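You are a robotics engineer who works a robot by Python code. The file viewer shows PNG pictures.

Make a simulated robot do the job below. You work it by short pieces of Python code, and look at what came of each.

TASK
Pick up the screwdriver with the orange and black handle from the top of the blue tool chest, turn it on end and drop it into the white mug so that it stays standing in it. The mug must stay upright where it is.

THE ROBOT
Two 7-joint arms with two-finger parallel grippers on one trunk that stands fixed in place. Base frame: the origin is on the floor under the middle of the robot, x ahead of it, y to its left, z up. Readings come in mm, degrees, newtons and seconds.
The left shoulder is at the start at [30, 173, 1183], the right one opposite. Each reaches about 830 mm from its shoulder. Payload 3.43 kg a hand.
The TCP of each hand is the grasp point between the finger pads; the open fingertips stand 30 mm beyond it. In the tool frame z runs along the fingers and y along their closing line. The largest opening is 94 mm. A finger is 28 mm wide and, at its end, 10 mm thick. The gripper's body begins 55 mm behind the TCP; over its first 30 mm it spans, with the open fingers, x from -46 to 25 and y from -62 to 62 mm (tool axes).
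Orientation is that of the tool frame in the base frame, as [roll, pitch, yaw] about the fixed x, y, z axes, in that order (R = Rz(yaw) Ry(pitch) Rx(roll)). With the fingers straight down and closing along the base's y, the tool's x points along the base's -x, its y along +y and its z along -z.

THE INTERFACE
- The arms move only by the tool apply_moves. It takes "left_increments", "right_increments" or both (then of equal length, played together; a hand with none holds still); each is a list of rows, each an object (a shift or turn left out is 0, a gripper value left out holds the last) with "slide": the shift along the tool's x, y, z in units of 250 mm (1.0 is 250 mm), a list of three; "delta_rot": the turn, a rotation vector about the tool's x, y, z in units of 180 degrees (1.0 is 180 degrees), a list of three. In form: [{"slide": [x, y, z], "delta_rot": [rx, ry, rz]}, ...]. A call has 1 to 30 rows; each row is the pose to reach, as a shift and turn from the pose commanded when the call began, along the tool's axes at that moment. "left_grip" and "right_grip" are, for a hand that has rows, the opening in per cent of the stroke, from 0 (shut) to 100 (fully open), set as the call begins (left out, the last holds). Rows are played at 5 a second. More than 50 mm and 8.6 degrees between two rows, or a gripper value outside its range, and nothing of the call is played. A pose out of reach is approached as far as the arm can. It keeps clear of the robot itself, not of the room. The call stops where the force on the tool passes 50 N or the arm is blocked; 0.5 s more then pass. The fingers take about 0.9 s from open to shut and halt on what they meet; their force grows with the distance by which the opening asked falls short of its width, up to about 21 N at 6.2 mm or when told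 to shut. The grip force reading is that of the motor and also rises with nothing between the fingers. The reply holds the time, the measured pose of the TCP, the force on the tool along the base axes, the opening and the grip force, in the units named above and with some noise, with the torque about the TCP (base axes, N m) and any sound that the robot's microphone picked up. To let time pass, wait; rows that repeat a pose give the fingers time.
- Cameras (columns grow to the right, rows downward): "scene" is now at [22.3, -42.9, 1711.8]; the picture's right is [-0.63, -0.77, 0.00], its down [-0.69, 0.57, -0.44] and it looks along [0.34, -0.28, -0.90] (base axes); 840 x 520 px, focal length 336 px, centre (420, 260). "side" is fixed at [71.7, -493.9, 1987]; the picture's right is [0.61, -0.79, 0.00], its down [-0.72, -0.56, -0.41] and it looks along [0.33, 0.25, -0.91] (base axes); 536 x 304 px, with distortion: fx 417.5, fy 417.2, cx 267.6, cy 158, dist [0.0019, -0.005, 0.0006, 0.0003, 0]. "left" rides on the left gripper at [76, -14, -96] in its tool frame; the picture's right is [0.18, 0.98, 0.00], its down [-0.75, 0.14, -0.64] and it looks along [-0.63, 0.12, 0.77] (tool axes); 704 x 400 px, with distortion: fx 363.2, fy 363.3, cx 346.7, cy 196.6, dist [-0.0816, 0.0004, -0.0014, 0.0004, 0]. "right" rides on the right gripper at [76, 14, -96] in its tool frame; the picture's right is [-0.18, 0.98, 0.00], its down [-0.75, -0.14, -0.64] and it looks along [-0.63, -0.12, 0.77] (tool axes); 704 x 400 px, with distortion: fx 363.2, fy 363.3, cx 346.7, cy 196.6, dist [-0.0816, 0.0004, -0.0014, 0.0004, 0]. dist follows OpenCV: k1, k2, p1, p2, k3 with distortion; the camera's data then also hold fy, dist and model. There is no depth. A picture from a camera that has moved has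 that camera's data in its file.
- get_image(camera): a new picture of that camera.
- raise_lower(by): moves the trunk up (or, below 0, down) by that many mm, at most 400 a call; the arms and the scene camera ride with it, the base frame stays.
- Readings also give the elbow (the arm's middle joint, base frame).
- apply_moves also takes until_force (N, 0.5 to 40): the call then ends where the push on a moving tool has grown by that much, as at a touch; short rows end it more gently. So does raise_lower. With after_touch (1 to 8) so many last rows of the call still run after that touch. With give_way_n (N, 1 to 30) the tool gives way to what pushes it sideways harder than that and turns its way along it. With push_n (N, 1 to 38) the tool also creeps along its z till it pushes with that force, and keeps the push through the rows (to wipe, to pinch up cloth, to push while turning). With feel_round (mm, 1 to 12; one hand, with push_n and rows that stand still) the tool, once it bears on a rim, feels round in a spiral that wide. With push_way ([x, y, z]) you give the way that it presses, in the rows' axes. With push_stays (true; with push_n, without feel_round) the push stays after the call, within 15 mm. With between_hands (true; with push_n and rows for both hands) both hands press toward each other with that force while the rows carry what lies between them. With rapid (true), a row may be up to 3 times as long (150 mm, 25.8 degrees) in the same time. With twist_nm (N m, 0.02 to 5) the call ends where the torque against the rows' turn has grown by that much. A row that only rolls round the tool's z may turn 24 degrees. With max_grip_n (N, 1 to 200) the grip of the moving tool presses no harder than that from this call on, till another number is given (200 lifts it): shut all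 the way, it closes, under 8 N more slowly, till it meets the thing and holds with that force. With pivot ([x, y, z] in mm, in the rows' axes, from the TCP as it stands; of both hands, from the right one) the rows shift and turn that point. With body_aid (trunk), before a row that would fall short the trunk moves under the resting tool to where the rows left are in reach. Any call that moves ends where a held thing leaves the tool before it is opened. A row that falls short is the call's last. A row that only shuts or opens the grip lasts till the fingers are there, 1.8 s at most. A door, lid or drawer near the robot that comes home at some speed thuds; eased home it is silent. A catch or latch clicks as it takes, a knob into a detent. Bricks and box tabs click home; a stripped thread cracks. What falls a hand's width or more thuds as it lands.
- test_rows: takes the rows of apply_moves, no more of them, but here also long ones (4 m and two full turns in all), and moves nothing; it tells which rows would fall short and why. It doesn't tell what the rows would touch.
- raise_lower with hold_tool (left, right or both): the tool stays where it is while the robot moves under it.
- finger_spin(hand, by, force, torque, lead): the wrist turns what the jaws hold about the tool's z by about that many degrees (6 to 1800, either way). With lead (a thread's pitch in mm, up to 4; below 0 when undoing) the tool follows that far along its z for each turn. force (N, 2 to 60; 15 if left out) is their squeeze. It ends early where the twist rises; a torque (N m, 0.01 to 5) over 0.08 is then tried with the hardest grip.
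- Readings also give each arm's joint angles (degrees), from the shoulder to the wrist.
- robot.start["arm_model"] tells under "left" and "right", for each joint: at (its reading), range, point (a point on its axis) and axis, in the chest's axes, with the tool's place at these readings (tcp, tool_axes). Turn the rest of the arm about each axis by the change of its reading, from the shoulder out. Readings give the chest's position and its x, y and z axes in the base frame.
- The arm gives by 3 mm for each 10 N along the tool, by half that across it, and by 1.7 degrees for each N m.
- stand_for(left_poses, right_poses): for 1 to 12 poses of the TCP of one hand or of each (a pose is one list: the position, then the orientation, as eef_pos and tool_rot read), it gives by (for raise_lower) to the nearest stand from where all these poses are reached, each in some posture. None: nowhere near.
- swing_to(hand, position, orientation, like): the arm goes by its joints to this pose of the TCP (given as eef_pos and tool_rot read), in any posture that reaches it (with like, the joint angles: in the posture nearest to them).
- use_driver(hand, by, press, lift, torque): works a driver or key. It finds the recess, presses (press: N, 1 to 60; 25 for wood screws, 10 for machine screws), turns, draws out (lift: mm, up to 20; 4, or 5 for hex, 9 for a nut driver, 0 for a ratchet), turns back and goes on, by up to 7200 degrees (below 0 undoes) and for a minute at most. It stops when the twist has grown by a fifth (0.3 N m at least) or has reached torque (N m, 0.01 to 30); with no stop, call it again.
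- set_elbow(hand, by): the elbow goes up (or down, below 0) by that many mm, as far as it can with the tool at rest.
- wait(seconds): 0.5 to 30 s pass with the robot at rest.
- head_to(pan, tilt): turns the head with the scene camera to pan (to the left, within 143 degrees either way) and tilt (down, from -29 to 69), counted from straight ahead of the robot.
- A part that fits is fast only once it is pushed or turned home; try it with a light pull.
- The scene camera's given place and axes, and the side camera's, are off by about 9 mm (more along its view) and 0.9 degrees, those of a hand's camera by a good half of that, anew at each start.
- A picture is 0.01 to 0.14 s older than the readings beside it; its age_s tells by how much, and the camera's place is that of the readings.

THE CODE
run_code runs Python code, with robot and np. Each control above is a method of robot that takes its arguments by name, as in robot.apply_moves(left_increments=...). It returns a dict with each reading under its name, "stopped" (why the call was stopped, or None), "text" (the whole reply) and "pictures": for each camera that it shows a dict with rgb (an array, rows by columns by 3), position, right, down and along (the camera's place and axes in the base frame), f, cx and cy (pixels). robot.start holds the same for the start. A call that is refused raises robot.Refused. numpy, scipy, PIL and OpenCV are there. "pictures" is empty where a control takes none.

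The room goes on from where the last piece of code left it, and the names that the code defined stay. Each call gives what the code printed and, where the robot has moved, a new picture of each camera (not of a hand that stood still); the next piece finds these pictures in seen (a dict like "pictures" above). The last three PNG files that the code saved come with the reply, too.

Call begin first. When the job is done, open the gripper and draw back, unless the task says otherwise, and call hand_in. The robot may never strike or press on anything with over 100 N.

Request:
begin()

```text
The code runs in /workdir/runs/start0.
t: 0.0
left_eef_pos: [362.3, -24.1, 1375.1]
left_tool_rot: [180.0, 0.0, 180.0]
left_wrist_force: [0.0, -0.7, -0.1]
left_wrist_torque: [0.0, 0.0, -0.02]
left_opening: 93.8
left_grasp_force: 0.0
left_joint angles: [-41.3, 24.2, 4.3, 67.7, -16.1, 102.3, 44.0]
left_elbow: [152.8, 160.9, 1483.2]
right_eef_pos: [392.3, -417.2, 1334.5]
right_tool_rot: [-179.9, 0.0, -180.0]
right_wrist_force: [-0.2, 0.5, -0.3]
right_wrist_torque: [0.01, -0.01, -0.01]
right_opening: 93.7
right_grasp_force: 0.0
right_joint angles: [14.4, 11.5, -2.7, 63.9, -18.8, 98.1, -20.8]
right_elbow: [123.9, -307.1, 1462.7]
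trunk travel left (down, up): [-300.0, 110.0]
chest position: [-0.6, -0.0, 1183.7]
chest axes: [[1.0, -0.0002, 0.0], [0.0002, 1.0, 0.0], [0.0, 0.0, 1.0]]
head pan, tilt: [-39.4, 63.9]
at 0 s; pictures: scene, right, left, side
```

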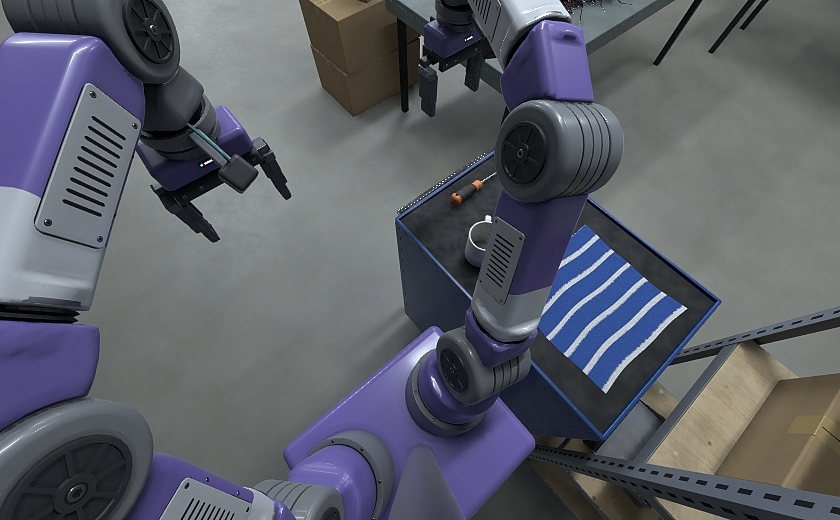

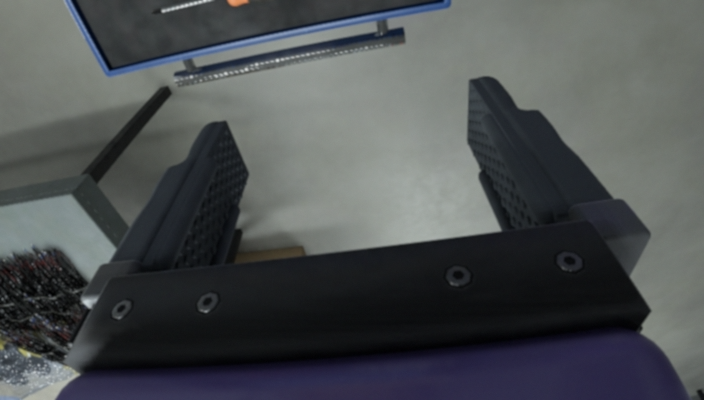

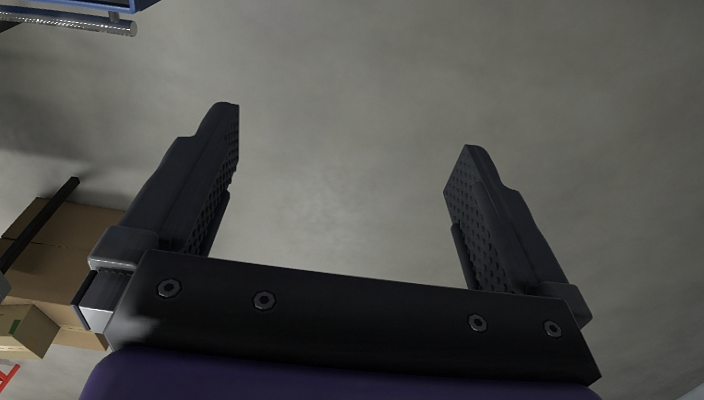

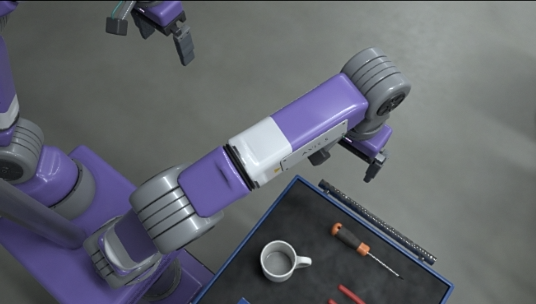

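```python
import numpy as np, cv2
from PIL import Image
s=robot.start
print(s.keys())
for k,v in s['pictures'].items():
    print(k,{a:b for a,b in v.items() if a!='rgb'})
print(s['arm_model'])
def crop(p,box,name,z=4):
    im=Image.fromarray(p['rgb']).crop(box); im=im.resize((im.width*z,im.height*z),Image.BICUBIC); im.save(name)
crop(s['pictures']['side'],(200,160,460,304),'a.png',5)
crop(s['pictures']['scene'],(380,130,620,330),'b.png',5)
```

```text
dict_keys(['stopped', 'text', 't', 'left_eef_pos', 'left_tool_rot', 'left_wrist_force', 'left_wrist_torque', 'left_opening', 'left_grasp_force', 'left_joint angles', 'left_elbow', 'right_eef_pos', 'right_tool_rot', 'right_wrist_force', 'right_wrist_torque', 'right_opening', 'right_grasp_force', 'right_joint angles', 'right_elbow', 'trunk travel left (down, up)', 'chest position', 'chest axes', 'head pan, tilt', 'pictures', 'arm_model'])
scene {'position': array([  22.3,  -42.9, 1711.8]), 'right': array([-0.6343, -0.7731,  0.    ]), 'down': array([-0.6944,  0.5698, -0.4395]), 'along': array([ 0.3398, -0.2788, -0.8982]), 'f': 336.0, 'cx': 420.0, 'cy': 260.0, 'age_s': 0.098}
right {'position': array([ 316. , -403.6, 1431.7]), 'right': array([0.1846, 0.9828, 0.0012]), 'down': array([ 0.7532, -0.1422,  0.6422]), 'along': array([ 0.6314, -0.1177, -0.7665]), 'f': 363.2, 'cx': 346.7, 'cy': 196.6, 'fy': 363.3, 'dist': array([-0.0816,  0.0004, -0.0014,  0.0004,  0.    ]), 'model': 'radial', 'age_s': 0.082}
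left {'position': array([ 285.7,  -38.1, 1472.9]), 'right': array([-0.184,  0.983, -0.   ]), 'down': array([0.7536, 0.1411, 0.642 ]), 'along': array([ 0.631 ,  0.1181, -0.7666]), 'f': 363.2, 'cx': 346.7, 'cy': 196.6, 'fy': 363.3, 'dist': array([-0.0816,  0.0004, -0.0014,  0.0004,  0.    ]), 'model': 'radial', 'age_s': 0.098}
side {'position': array([  71.7, -493.9, 1987. ]), 'right': array([ 0.6118, -0.791 ,  0.    ]), 'down': array([-0.7198, -0.5568, -0.4146]), 'along': array([ 0.3279,  0.2537, -0.91  ]), 'f': 417.5, 'cx': 267.6, 'cy': 158.0, 'fy': 417.2, 'dist': array([ 0.0019, -0.005 ,  0.0006,  0.0003,  0.    ]), 'model': 'radial', 'age_s': 0.088}
{'left': {'at': [-41.27, 24.2, 4.34, 67.68, -16.08, 102.35, 43.95], 'range': [[-129.0, 129.0], [-84.0, 118.0], [-147.0, 147.0], [2.0, 147.0], [-164.0, 164.0], [-115.0, 115.0], [-172.0, 172.0]], 'point': [[30.0, 119.2, -148.5], [30.0, 173.4, 0.0], [59.8, 179.1, 91.8], [151.8, 165.5, 300.5], [220.3, 113.1, 354.2], [362.6, -24.1, 397.5], [362.6, -24.1, 327.5]], 'axis': [[0.0, 0.3429, 0.9394], [0.6597, 0.706, -0.2577], [-0.3081, -0.0588, -0.9496], [0.7097, 0.6506, -0.2705], [-0.7032, 0.6781, -0.2139], [0.6942, 0.7198, 0.0001], [-0.0001, 0.0, 1.0]], 'slides': [False, False, False, False, False, False, False], 'tcp': [362.7, -24.1, 192.5], 'tool_axes': [[-1.0, 0.0001, -0.0001], [0.0001, 1.0, 0.0], [0.0001, 0.0, -1.0]]}, 'right': {'at': [14.43, 11.49, -2.68, 63.87, -18.78, 98.11, -20.77], 'range': [[-129.0, 129.0], [-84.0, 118.0], [-147.0, 147.0], [2.0, 147.0], [-164.0, 164.0], [-115.0, 115.0], [-172.0, 172.0]], 'point': [[30.0, -119.2, -148.5], [30.0, -173.4, 0.0], [48.7, -210.5, 87.4], [125.4, -304.0, 281.2], [205.1, -346.5, 327.8], [392.4, -417.6, 356.4], [392.4, -417.6, 286.4]], 'axis': [[0.0, 0.3429, -0.9394], [0.2493, 0.9097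, 0.3321], [0.1929, -0.3827, 0.9035], [0.2934, 0.9012, 0.319], [0.9256, -0.3513, 0.1411], [0.3548, 0.935, 0.0003], [0.0001, 0.0003, -1.0]], 'slides': [False, False, False, False, False, False, False], 'tcp': [392.4, -417.5, 151.4], 'tool_axes': [[-1.0, 0.0002, -0.0001], [0.0002, 1.0, 0.0002], [0.0001, 0.0003, -1.0]]}}
at 0 s; pictures: a.png, b.png
```

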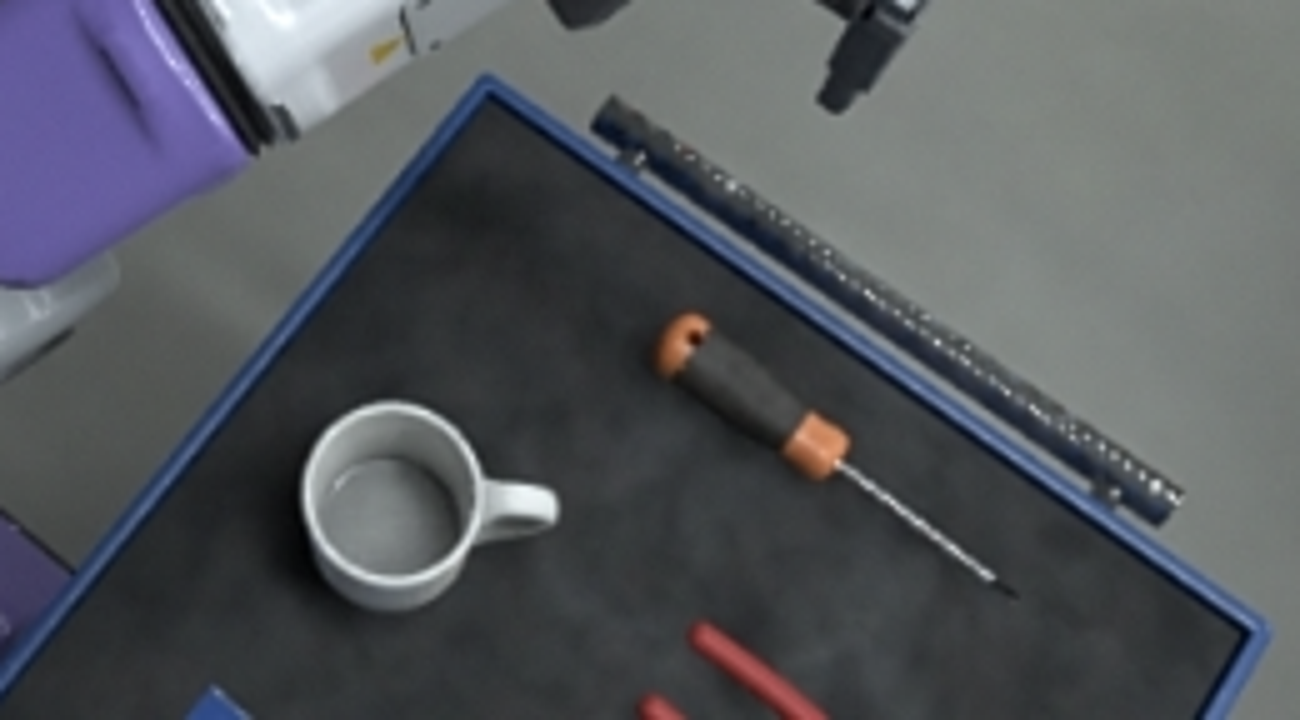

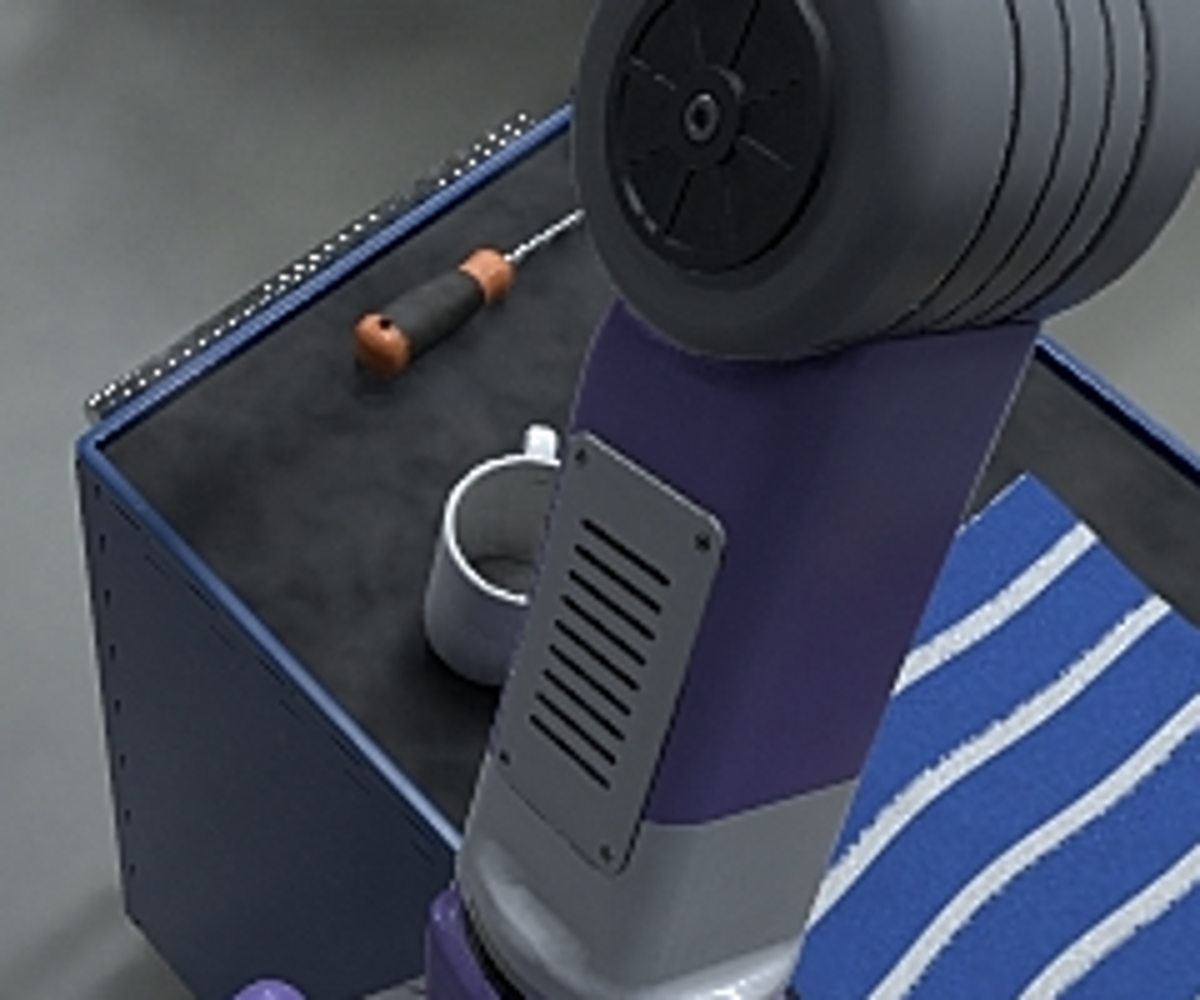

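```python
from scipy.spatial.transform import Rotation as Rot
def ray(p,u,v):
    if 'dist' in p:
        K=np.array([[p['f'],0,p['cx']],[0,p.get('fy',p['f']),p['cy']],[0,0,1]])
        x,y=cv2.undistortPoints(np.array([[[u,v]]],float),K,np.array(p['dist']))[0,0]
    else:
        x,y=(u-p['cx'])/p['f'],(v-p['cy'])/p['f']
    d=p['along']+x*p['right']+y*p['down']
    return np.array(p['position'],float),d/np.linalg.norm(d)
def tri(*rs):
    A=np.zeros((3,3));b=np.zeros(3)
    for o,d in rs:
        M=np.eye(3)-np.outer(d,d);A+=M;b+=M@o
    X=np.linalg.solve(A,b)
    return X,[round(float(np.linalg.norm(np.cross(X-o,d))),1) for o,d in rs]
def onz(p,u,v,z):
    o,d=ray(p,u,v);return o+d*(z-o[2])/d[2]
def proj(p,X):
    X=np.atleast_2d(np.array(X,float))-p['position']
    c=np.stack([X@p['right'],X@p['down'],X@p['along']],1)
    K=np.array([[p['f'],0,p['cx']],[0,p.get('fy',p['f']),p['cy']],[0,0,1]])
    return cv2.projectPoints(c,np.zeros(3),np.zeros(3),K,np.array(p.get('dist',np.zeros(5)),float))[0][:,0]
np.set_printoptions(precision=1,suppress=True)
P0=s['pictures']
sd=lambda x,y:ray(P0['side'],200+x/5,160+y/5)
sc=lambda x,y:ray(P0['scene'],380+x/5,130+y/5)
print('hole',tri(sd(695,338),sc(386,323)))
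print('collar',tri(sd(838,462),sc(508,260)))
print('corner',tri(sd(487,80),sc(83,442)))
print('mug handle',tri(sd(545,500),sc(540,432)))
print('mug rim',tri(sd(392,492),sc(522,528)))
print('corner R',tri(sd(487,80),ray(P0['right'],450,4)))
print('corner2',tri(sd(1265,628),ray(P0['right'],107,74)))
print('tip',tri(sd(1017,597),ray(P0['right'],153,12)))
```

```text
hole (array([ 388.6, -468.5,  983.5]), [3.3, 3.3])
collar (array([ 383.7, -556.9,  971.2]), [3.3, 3.3])
corner (array([ 443.4, -304.3,  963.4]), [3.9, 3.9])
mug handle (array([ 270.8, -457.3, 1026.9]), [2.8, 2.8])
mug rim (array([ 229.3, -401.8, 1047.8]), [1.1, 1.1])
corner R (array([ 399.5, -327.7, 1093. ]), [0.7, 0.7])
corner2 (array([ 433. , -751.8,  975.6]), [8.6, 8.6])
tip (array([ 375.3, -651.9,  976.4]), [8.3, 8.3])
at 0 s; pictures: none, as the robot has not moved
```

```python
for uv in [(720,301),(603,440),(396,218),(585,225),(687,308),(606,393)]:
    print(uv,onz(P0['scene'],*uv,963))
last={'r':s}
def RR(rpy): return Rot.from_euler('xyz',rpy,degrees=True).as_matrix()
def rpy(R): return Rot.from_matrix(R).as_euler('xyz',degrees=True)
def cur():
    r=last['r']; return np.array(r['right_eef_pos'],float),RR(r['right_tool_rot'])
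def rows_to(p0,R0,p1,R1,step=30,astep=6,nmin=1,ease=False):
    dp=R0.T@(np.array(p1,float)-p0); rv=Rot.from_matrix(R0.T@R1).as_rotvec(degrees=True)
    n=int(max(nmin,np.ceil(np.linalg.norm(dp)/step),np.ceil(np.linalg.norm(rv)/astep)))
    ts=[(i+1)/n for i in range(n)]
    return [{'slide':list(map(float,dp*t/250)),'delta_rot':list(map(float,rv*t/180))} for t in ts]
def show(r):
    print('stopped',r['stopped'])
    for k in ['t','right_eef_pos','right_tool_rot','right_wrist_force','right_wrist_torque','right_opening','right_grasp_force','right_joint angles','right_elbow','chest position']:
        print('  ',k,r.get(k))
    for l in r['text'].split('\n'):
        if 'sound' in l or 'heard' in l or 'micro' in l: print(l)
def go(p1,R1=None,step=30,astep=6,nmin=1,test=False,**kw):
    p0,R0=cur()
    if R1 is None: R1=R0
    rows=rows_to(p0,R0,p1,R1,step,astep,nmin)
    if test: return robot.test_rows(right_increments=rows)
    r=robot.apply_moves(right_increments=rows,**kw); last['r']=r; show(r); return r
Rdown=RR([180,0,180])
print(go([230,-520,1230],Rdown,test=True)['text'])
```

```text
(720, 301) [-222.6 -750.6  963. ]
(603, 440) [-227.2 -303.6  963. ]
(396, 218) [ 441.3 -304.7  963. ]
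(585, 225) [ 110.7 -673.4  963. ]
(687, 308) [-183.  -675.4  963. ]
(606, 393) [-177.6 -379.   963. ]
every row is in reach
at 0 s; pictures: scene, side
```

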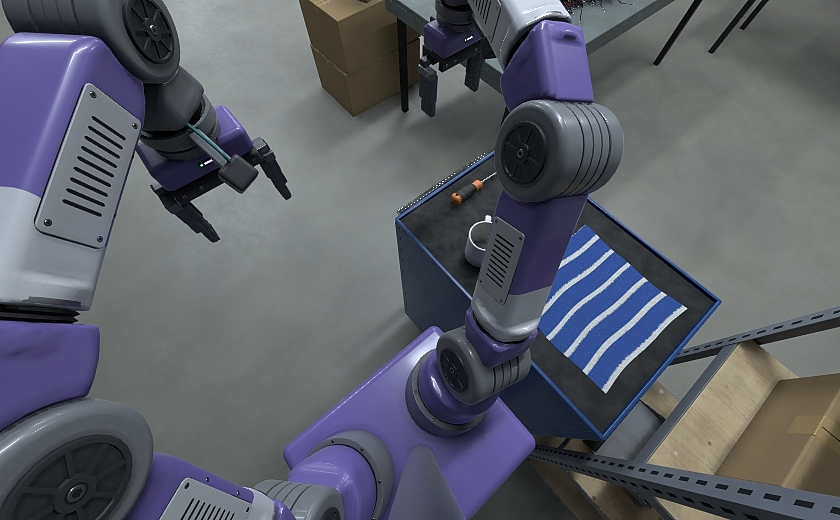

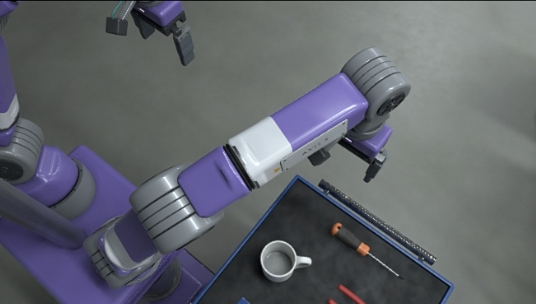

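```python
def Rx(a): return Rot.from_euler('x',a,degrees=True).as_matrix()
def Ry(a): return Rot.from_euler('y',a,degrees=True).as_matrix()
def Rz(a): return Rot.from_euler('z',a,degrees=True).as_matrix()
Rv=Ry(20)@Rdown
print(Rv[:,2]*100)
print(go([230,-520,1220],Rv,test=True)['text'])
r=go([230,-520,1220],Rv)
```

```text
[-34.2   0.  -94. ]
every row is in reach
stopped None
   t 2.2
   right_eef_pos [228.0, -519.8, 1221.9]
   right_tool_rot [179.6, -20.0, -179.8]
   right_wrist_force [-0.4, 0.4, 0.8]
   right_wrist_torque [-0.01, 0.01, 0.0]
   right_opening 93.7
   right_grasp_force 0.0
   right_joint angles [29.3, 5.7, -14.8, 87.8, -26.2, 88.4, -39.5]
   right_elbow [82.9, -320.6, 1465.8]
   chest position [-0.4, 0.1, 1183.7]
at 2 s; pictures: scene, right, side
```

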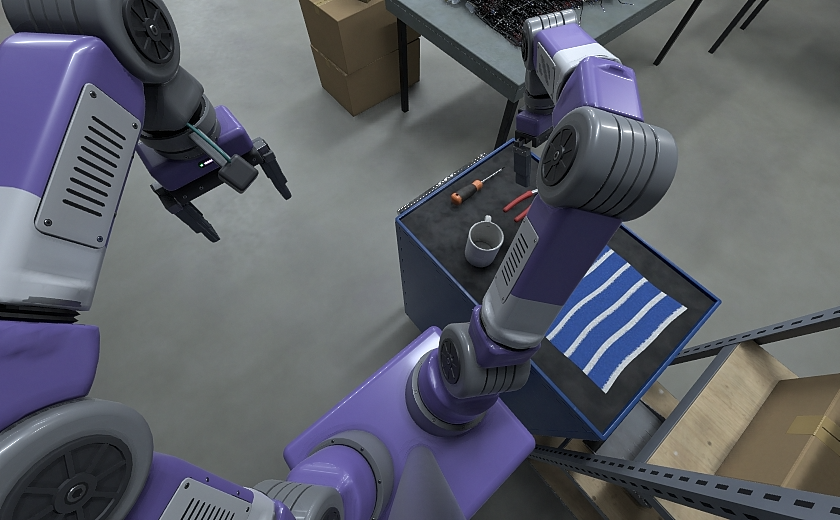

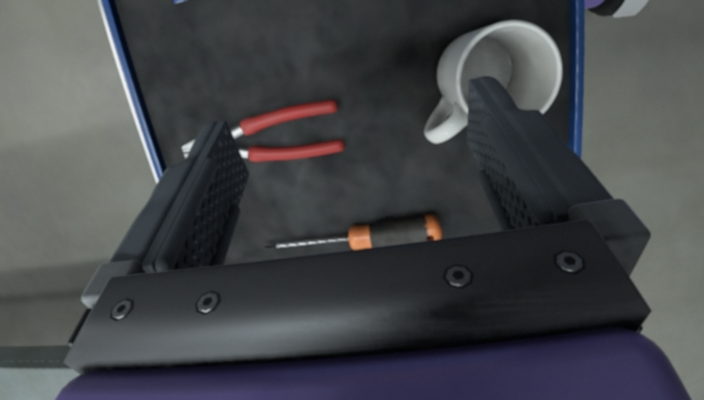

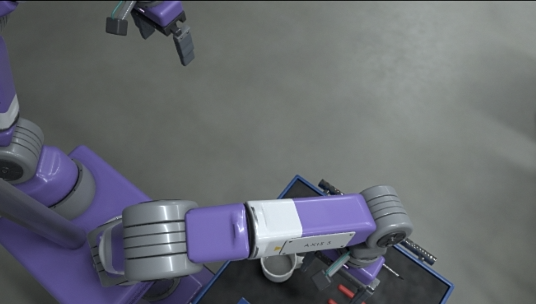

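```python
V={}
V[1]=dict(seen)
r=go([230,-410,1200],Rv)
r=robot.wait(seconds=0.5); last['r']=r
V[2]={'right':robot.get_image(camera='right')['pictures']['right']}
r=go([385,-550,1110],Rv)
r=robot.wait(seconds=0.5); last['r']=r
V[3]={'right':robot.get_image(camera='right')['pictures']['right']}
crop(V[1]['right'],(230,0,630,280),'v1.png',3)
crop(V[2]['right'],(150,0,550,280),'v2.png',3)
crop(V[3]['right'],(100,0,600,280),'v3.png',3)
```

```text
stopped None
   t 3.5
   right_eef_pos [230.6, -407.8, 1195.8]
   right_tool_rot [-179.8, -20.1, 180.0]
   right_wrist_force [0.3, -0.3, -1.1]
   right_wrist_torque [0.04, -0.05, 0.01]
   right_opening 93.7
   right_grasp_force 0.1
   right_joint angles [20.9, -3.8, -7.4, 110.4, -27.4, 83.9, -19.2]
   right_elbow [39.6, -292.5, 1485.2]
   chest position [-0.6, -0.1, 1183.7]
stopped None
   t 6.0
   right_eef_pos [385.0, -552.6, 1112.3]
   right_tool_rot [-179.8, -20.0, 179.8]
   right_wrist_force [0.2, -0.8, -0.6]
   right_wrist_torque [-0.04, 0.01, -0.03]
   right_opening 93.7
   right_grasp_force 0.1
   right_joint angles [31.2, 38.9, -10.8, 55.4, -21.1, 89.6, -35.3]
   right_elbow [221.4, -367.2, 1356.7]
   chest position [-0.5, -0.1, 1183.7]
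at 6 s; pictures: scene, right, side, v1.png, v2.png, v3.png
```

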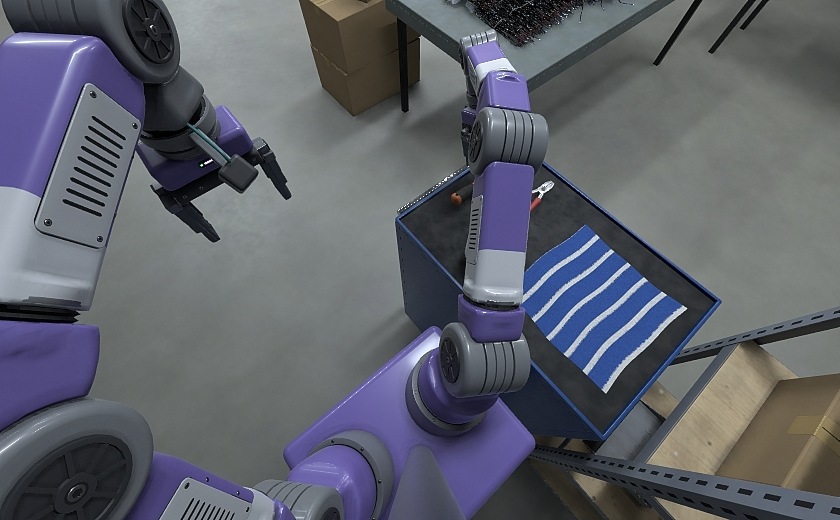

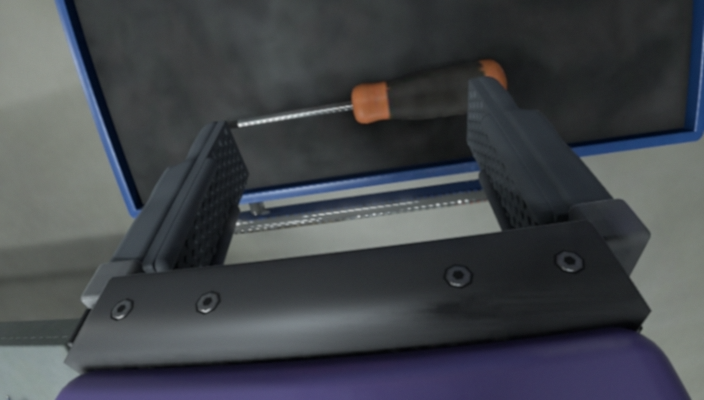

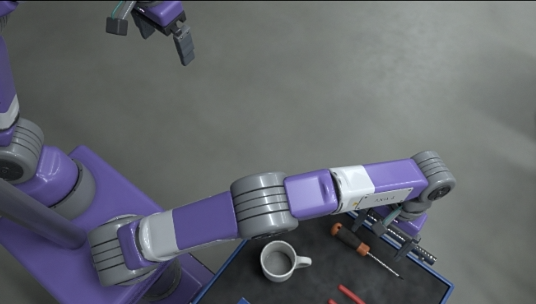

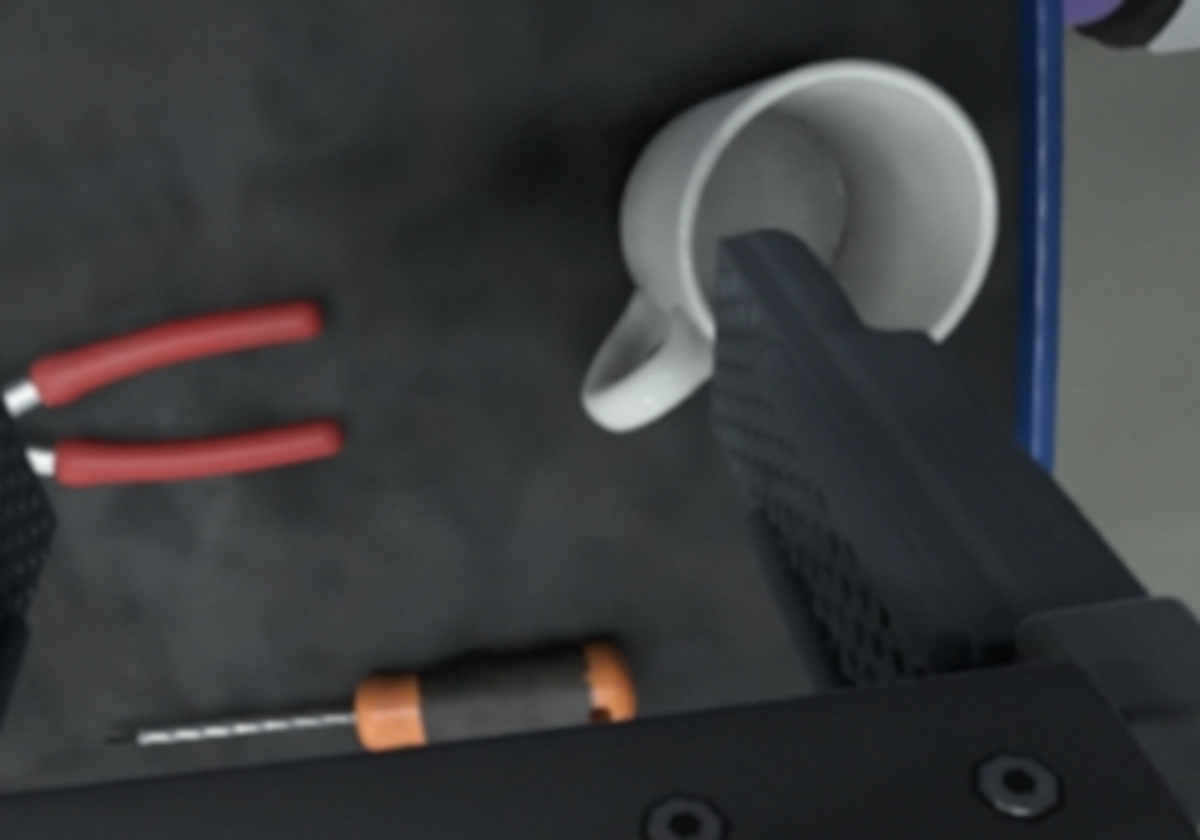

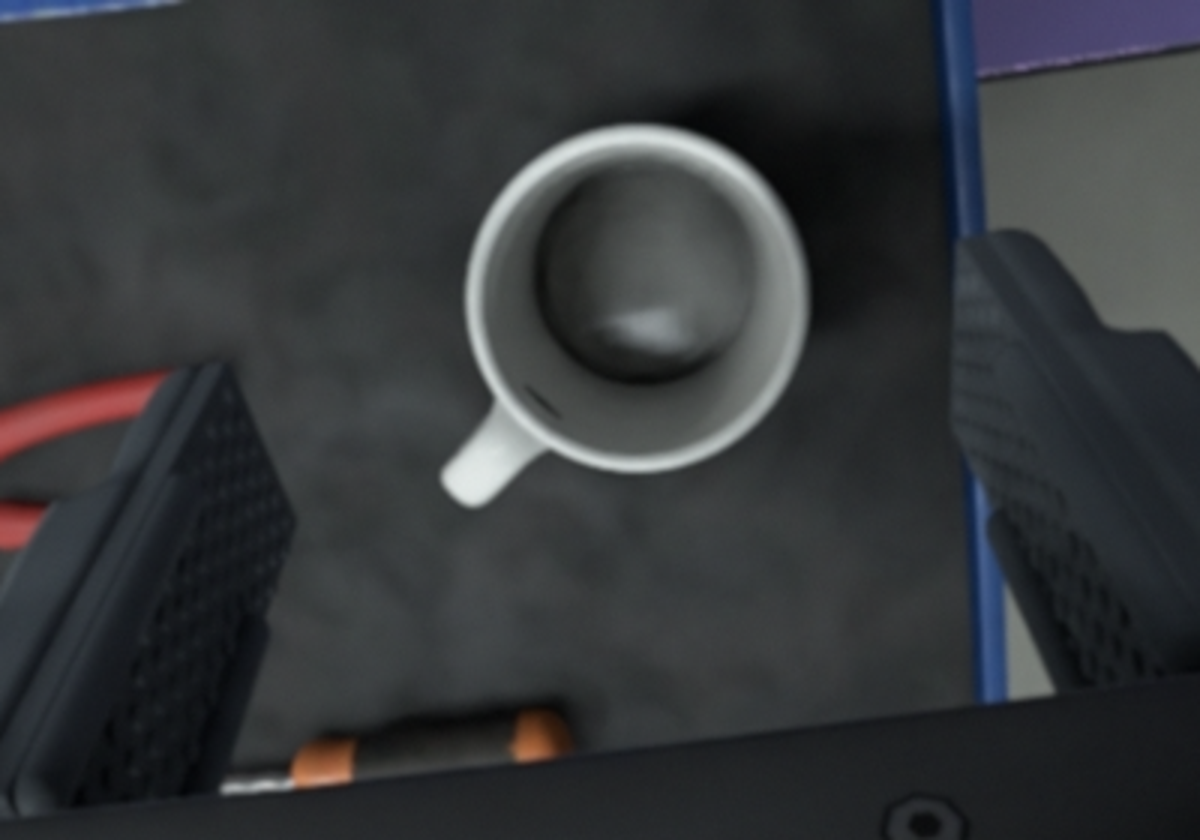

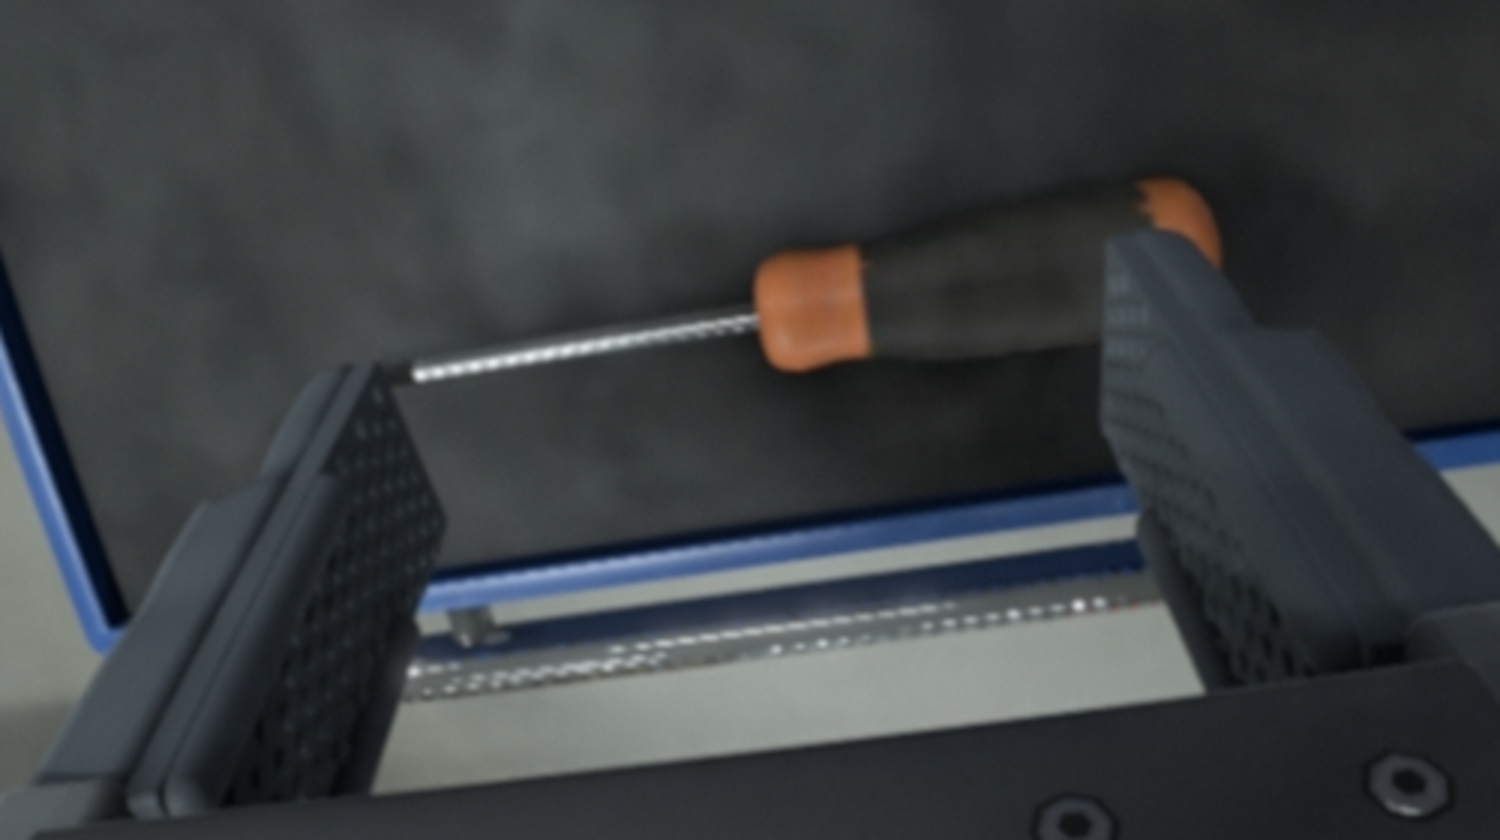

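```python
from scipy.optimize import least_squares
r1=lambda x,y:ray(V[1]['right'],230+(x+.5)/3-.5,(y+.5)/3-.5)
r2=lambda x,y:ray(V[2]['right'],150+(x+.5)/3-.5,(y+.5)/3-.5)
r3=lambda x,y:ray(V[3]['right'],100+(x+.5)/3-.5,(y+.5)/3-.5)
print('collar end',tri(r1(356,716),r2(292,783),r3(756,320)))
print('collar end13',tri(r1(356,716),r3(756,320)))
print('shaft bright end',tri(r1(139,738),r3(414,375)))
print('collar back',tri(r1(422,710),r3(864,302)))
def hit(r,z): o,d=r; return o+d*(z-o[2])/d[2]
for z in (970,975,980):
    print(z,'tip',hit(r1(108,740),z),'butt',hit(r1(636,692),z),hit(r3(1222,255),z),hit(r2(572,745),z))
    print(' dia',np.linalg.norm(hit(r3(1000,205),z)-hit(r3(1012,352),z)),np.linalg.norm(hit(r3(790,252),z)-hit(r3(800,372),z)),np.linalg.norm(hit(r3(858,245),z)-hit(r3(868,358),z)))
rimr=[r1(*q) for q in [(855,59),(998,205),(678,245),(760,88),(950,98),(968,305),(700,155),(700,325)]]+[r2(*q) for q in [(637,123),(809,297),(637,473),(465,297),(516,174),(758,174),(758,421)]]
def res(x): return [np.linalg.norm(hit(r,x[2])[:2]-x[:2])-x[3] for r in rimr]
f=least_squares(res,[229,-402,1048,42]);print(f.x,f.fun)
z=f.x[2]
print('inner',np.linalg.norm(hit(r2(484,297),z)-hit(r2(791,297),z)))
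print('floor',[ (zz,hit(r2(647,272),zz),np.linalg.norm(hit(r2(535,272),zz)-hit(r2(759,272),zz))) for zz in (965,970)])
print('base',[ (zz,np.linalg.norm(hit(r1(621,215),zz)[:2]-f.x[:2])) for zz in (955,960,965,970)])
```

```text
collar end (array([ 371.5, -558.3,  969.5]), [1.2, 2.5, 3.1])
collar end13 (array([ 374.3, -558.1,  961.3]), [1.3, 1.3])
shaft bright end (array([ 373.8, -647.1,  956.2]), [0.7, 0.7])
collar back (array([ 373.8, -532.1,  965. ]), [1.5, 1.5])
970 tip [ 366.4 -655.1  970. ] butt [ 375.4 -454.1  970. ] [ 375.9 -449.2  970. ] [ 368.6 -454.3  970. ]
 dia 33.131068023434516 27.57144054067546 25.79261707458217
975 tip [ 364.  -653.1  975. ] butt [ 372.8 -454.8  975. ] [ 375.3 -450.9  975. ] [ 366.  -453.5  975. ]
 dia 32.49221210319857 27.039789161179154 25.295266186140623
980 tip [ 361.6 -651.1  980. ] butt [ 370.3 -455.5  980. ] [ 374.8 -452.6  980. ] [ 363.4 -452.6  980. ]
 dia 31.853356182962727 26.508137781682976 24.797915297698964
[ 215.3 -404.8 1051.4   40.1] [-0.5  0.1 -0.2 -0.3 -0.6 -0.1 -0.3  0.2  0.5  0.3 -0.2  0.3  0.5  0.3
 -0.1]
inner 71.91914786521434
floor [(965, array([ 213.1, -403.1,  965. ]), np.float64(69.19874150526253)), (970, array([ 212.8, -403. ,  970. ]), np.float64(68.20536307423667))]
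base [(955, np.float64(37.28572279945559)), (960, np.float64(38.1723223123583)), (965, np.float64(39.05908124866718)), (970, np.float64(39.94598899128789))]
at 6 s; pictures: none, as the robot has not moved
```

```python
AM=s['arm_model']['right']
AX=np.array(AM['axis']);AX/=np.linalg.norm(AX,axis=1)[:,None];PT=np.array(AM['point']);Q0=np.array(AM['at']);RG=np.array(AM['range'])
def fk(q,chest=np.array([-0.5,0,1183.7])):
    R=np.eye(3);t=np.zeros(3);pts=[]
    for i in range(7):
        pts.append(R@PT[i]+t+chest)
        Ri=Rot.from_rotvec(AX[i]*np.radians(q[i]-Q0[i])).as_matrix()
        t=R@(PT[i]-Ri@PT[i])+t;R=R@Ri
    return R@np.array(AM['tcp'])+t+chest,R@np.array(AM['tool_axes']).T,np.array(pts)
q=np.array(last['r']['right_joint angles']);print(fk(q)[0],last['r']['right_eef_pos'])
def ik(p,R,q0,dz=0,w=0.02):
    ch=np.array([-0.5,0,1183.7+dz]);mid=RG.mean(1);half=(RG[:,1]-RG[:,0])/2
    def f(q):
        pp,Rr,_=fk(q,ch)
        return np.r_[pp-p,3*Rot.from_matrix(R.T@Rr).as_rotvec(degrees=True),w*(q-q0),0.5*((q-mid)/half)**6]
    o=least_squares(f,np.clip(q0,RG[:,0]+1,RG[:,1]-1),bounds=(RG[:,0],RG[:,1]),max_nfev=60)
    return o.x,np.linalg.norm(o.fun[:6]),fk(o.x,ch)[2]
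def Rdir(yaw,down):
    z=np.array([np.cos(np.radians(yaw))*np.cos(np.radians(down)),np.sin(np.radians(yaw))*np.cos(np.radians(down)),-np.sin(np.radians(down))])
    y=np.array([np.sin(np.radians(yaw)),-np.cos(np.radians(yaw)),0]);x=np.cross(y,z)
    return np.stack([x,y,z],1)
print(Rdir(0,20)*100)
Rg=Rdir(-90,105);print(Rg*100)
qg,e,pts=ik(np.array([374,-538,985]),Rg,q);print('grasp',qg,e,pts[3])
for dz in (0,100):
  for yaw in (-180,-150,-120,-90,-60,-30,0,30,60,90):
    qq,e,pts=ik(np.array([215,-405,1080]),Rdir(yaw,25),qg,dz)
    print(dz,yaw,qq,round(e,1),pts[3],pts[5])
```

```text
[ 384.3 -552.6 1113.5] [384.8, -552.7, 1112.8]
[[  34.2    0.    94. ]
 [   0.  -100.     0. ]
 [  94.     0.   -34.2]]
[[   0.  -100.    -0. ]
 [ -96.6   -0.    25.9]
 [ -25.9    0.   -96.6]]
grasp [  60.3   41.2   19.8   72.8  -18.2   65.1 -128.2] 0.020361295983430103 [ 157.6 -437.3 1322.2]
0 -180 [ 22.6  32.7 -11.  104.  -34.3  98.6  -9.1] 0.0 [ 214.6 -339.3 1392.1] [ 400.8 -405.1 1166.6]
0 -150 [ 23.4  28.6   2.4 119.7 -55.6  94.8  -8. ] 0.0 [ 200.4 -332.8 1408.7] [ 375.9 -312.2 1166.6]
0 -120 [ 30.4  24.8  17.6 138.3 -77.8  93.7  -5.9] 0.0 [ 178.2 -339.2 1419.5] [ 308.  -244.1 1166.6]
0 -90 [ 60.   33.1  51.7 147.  -98.6 109.  -14.4] 34.5 [ 150.9 -407.2 1373. ] [ 268.1 -226.5 1164.5]
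0 -60 [  90.    50.4   87.9  147.  -115.9  114.2  -55.3] 94.4 [  64.9 -477.7 1290.3] [ 256.5 -263.  1206.5]
0 -30 [ 129.     6.3   42.5  147.   -82.8  -56.2 -162.8] 70.5 [   9.3 -341.4 1460.5] [  37.4 -418.2 1172.1]
0 0 [  99.1    6.3    9.4  147.   -95.8  -64.6 -171.5] 8.4 [  24.1 -347.9 1457.1] [  29.1 -418.  1165.7]
0 30 [  92.    11.9    7.1  130.3 -123.2  -71.2 -161.6] 0.0 [  30.4 -374.1 1438.6] [  54.1 -497.8 1166.6]
0 60 [  82.6   19.7    7.7  112.6 -145.8  -82.9 -155.8] 0.0 [  52.5 -404.9 1409.8] [ 122.  -565.8 1166.6]
0 90 [ 54.6  27.3 -13.7  99.   20.9  97.8  15.3] 0.0 [ 126.1 -407.5 1386.5] [ 214.9 -590.8 1166.6]
100 -180 [ 17.5  48.9 -23.7 100.1 -28.3  84.3 -12.3] 0.0 [ 277.5 -324.9 1427.8] [ 400.8 -405.1 1166.6]
100 -150 [ 15.5  45.3 -13.  115.6 -54.2  79.   -4.3] 0.0 [ 271.8 -313.5 1447.7] [ 376.  -312.2 1166.6]
100 -120 [ 28.5  43.8   8.2 133.6 -85.3  88.5   7.5] 0.0 [ 250.4 -352.  1440.3] [ 308.  -244.1 1166.6]
100 -90 [  49.9   51.9   26.4  147.  -116.1  111.8    4.1] 14.1 [ 217.8 -419.9 1378.8] [ 234.3 -219.1 1156.8]
100 -60 [  28.5   64.6   -9.5  147.  -138.1  115.    17. ] 63.4 [ 295.9 -352.  1332.3] [ 169.4 -228.8 1090.1]
100 -30 [  35.8   58.9  -54.4  147.   -48.5 -115.  -172. ] 46.7 [ 245.2 -404.  1358.1] [  40.9 -372.6 1141. ]
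100 0 [ 129.    36.8   45.2  137.6 -107.1  -39.  -172. ] 29.3 [ -85.2 -427.2 1450. ] [  33.2 -443.7 1175.1]
100 30 [ 100.2   31.6   16.7  125.9 -123.6  -58.6 -171.2] 0.0 [   4.5 -446.  1457.7] [  54.1 -497.8 1166.6]
100 60 [  80.8   35.2    4.6  108.6 -145.6  -74.  -163.4] 0.0 [  66.5 -455.4 1439.7] [ 122.  -565.8 1166.6]
100 90 [ 54.7  41.9 -17.   95.   23.7  89.9   7.9] 0.0 [ 159.9 -438.1 1418.6] [ 214.9 -590.8 1166.6]
at 6 s; pictures: none, as the robot has not moved
```

```python
R4=Rdir(-90,70)
print(go([374,-560,1110],R4,test=True)['text'])
r=go([374,-560,1110],R4)
r=robot.wait(seconds=0.5); last['r']=r
V[4]={'right':robot.get_image(camera='right')['pictures']['right']}
crop(V[4]['right'],(150,0,550,280),'v4.png',3)
```

```text
every row is in reach
stopped None
   t 10.1
   right_eef_pos [376.0, -560.1, 1110.9]
   right_tool_rot [-179.9, -19.8, -90.0]
   right_wrist_force [-1.1, 0.3, -0.3]
   right_wrist_torque [0.02, 0.03, 0.01]
   right_opening 93.7
   right_grasp_force 0.0
   right_joint angles [36.4, 19.0, -0.3, 91.5, -41.1, 51.0, -105.4]
   right_elbow [144.6, -348.8, 1430.0]
   chest position [-0.6, -0.0, 1183.7]
at 11 s; pictures: scene, right, side, v4.png
```

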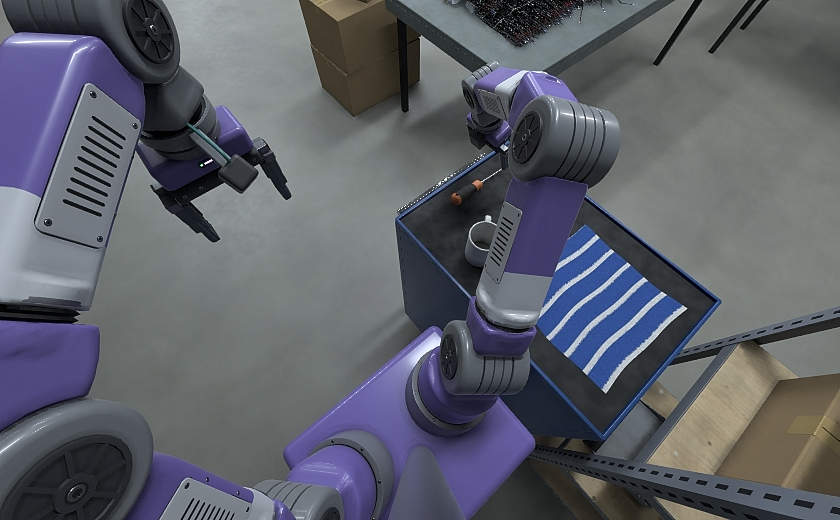

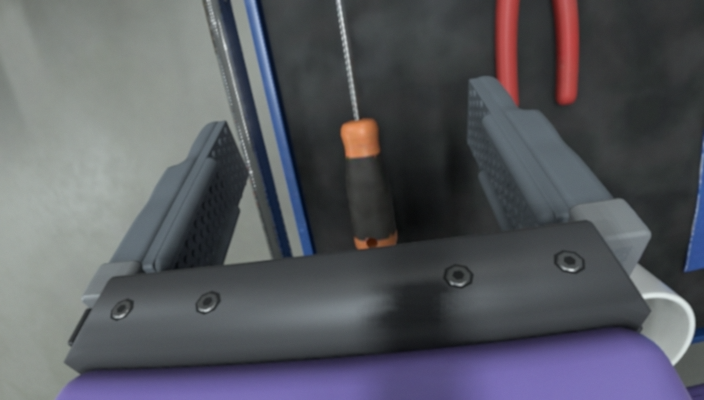

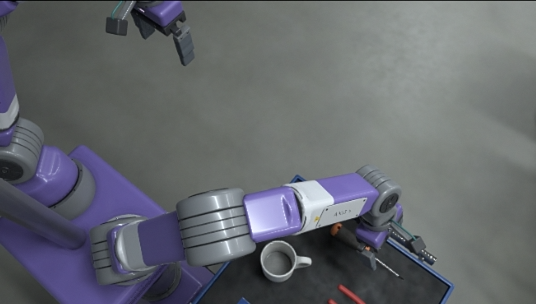

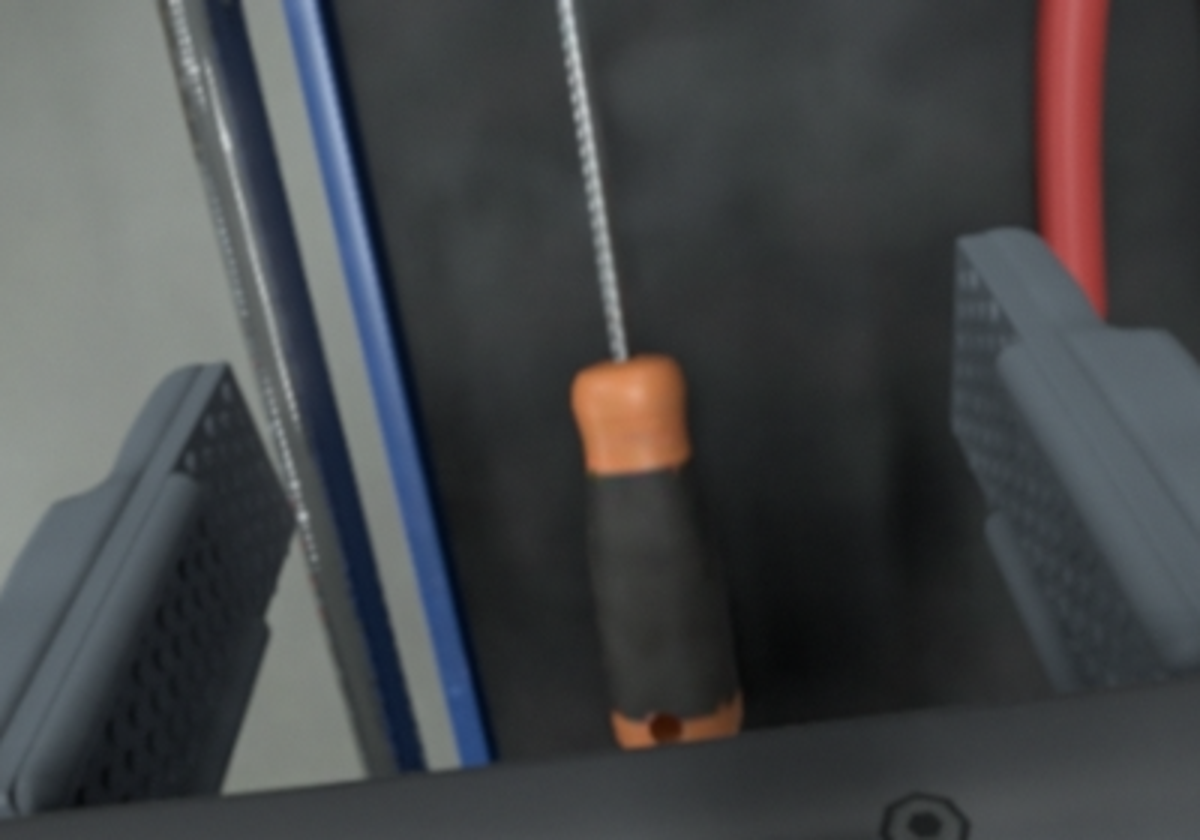

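```python
r4=lambda x,y:ray(V[4]['right'],150+(x+.5)/3-.5,(y+.5)/3-.5)
p,R=cur();c=V[4]['right']
print('cam in tool',R.T@(c['position']-p))
for nm,xy in [('L1',(226,364)),('L2',(296,518)),('R1',(958,240)),('R2',(952,425))]:
    o,d=r4(*xy);o=R.T@(o-p);d=R.T@d
    print(nm,o+d*(30-o[2])/d[2])
print('collar end',tri(r3(756,320),r4(620,360)),tri(r1(356,716),r3(756,320),r4(620,360)))
print('collar back',tri(r3(864,302),r4(638,465)))
for z in (965,970): print(z,hit(r4(566,0),z-5),hit(r4(629,400),z),hit(r4(638,465),z),hit(r4(676,712),z), 'lip',hit(r4(415,480),z-5))
print(go([374,-545,1050],Rdir(-91,105),test=True)['text'])
r=go([374,-545,1050],Rdir(-91,105),right_grip=70)
r=robot.wait(seconds=0.5); last['r']=r
V[5]={'right':robot.get_image(camera='right')['pictures']['right']}
crop(V[5]['right'],(150,0,550,280),'v5.png',3)
```

```text
cam in tool [ 76.7  14.8 -96.2]
L1 [ 19.1 -44.5  30. ]
L2 [ -6.3 -44.1  30. ]
R1 [18.7 48.9 30. ]
R2 [-7.7 48.6 30. ]
collar end (array([ 378.5, -558.4,  936.2]), [1.4, 1.4]) (array([ 377.4, -559.5,  953. ]), [1.2, 2.9, 1.8])
collar back (array([ 378.3, -529.8,  937.4]), [1.4, 1.4])
965 [ 376.9 -642.7  960. ] [ 377.5 -552.4  965. ] [ 377.9 -536.2  965. ] [ 378.7 -467.7  965. ] lip [ 435.3 -540.2  960. ]
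970 [ 376.6 -641.9  965. ] [ 377.2 -553.3  970. ] [ 377.6 -537.4  970. ] [ 378.3 -470.2  970. ] lip [ 433.9 -541.3  965. ]
every row is in reach
stopped None
   t 12.2
   right_eef_pos [372.4, -545.8, 1047.7]
   right_tool_rot [-179.7, 14.9, -91.0]
   right_wrist_force [0.0, 0.2, -0.3]
   right_wrist_torque [0.0, 0.0, -0.02]
   right_opening 66.1
   right_grasp_force 0.1
   right_joint angles [53.5, 34.8, 9.4, 70.0, -9.1, 71.7, -132.5]
   right_elbow [160.9, -414.7, 1354.5]
   chest position [-0.7, -0.0, 1183.7]
at 13 s; pictures: scene, right, side, v5.png
```

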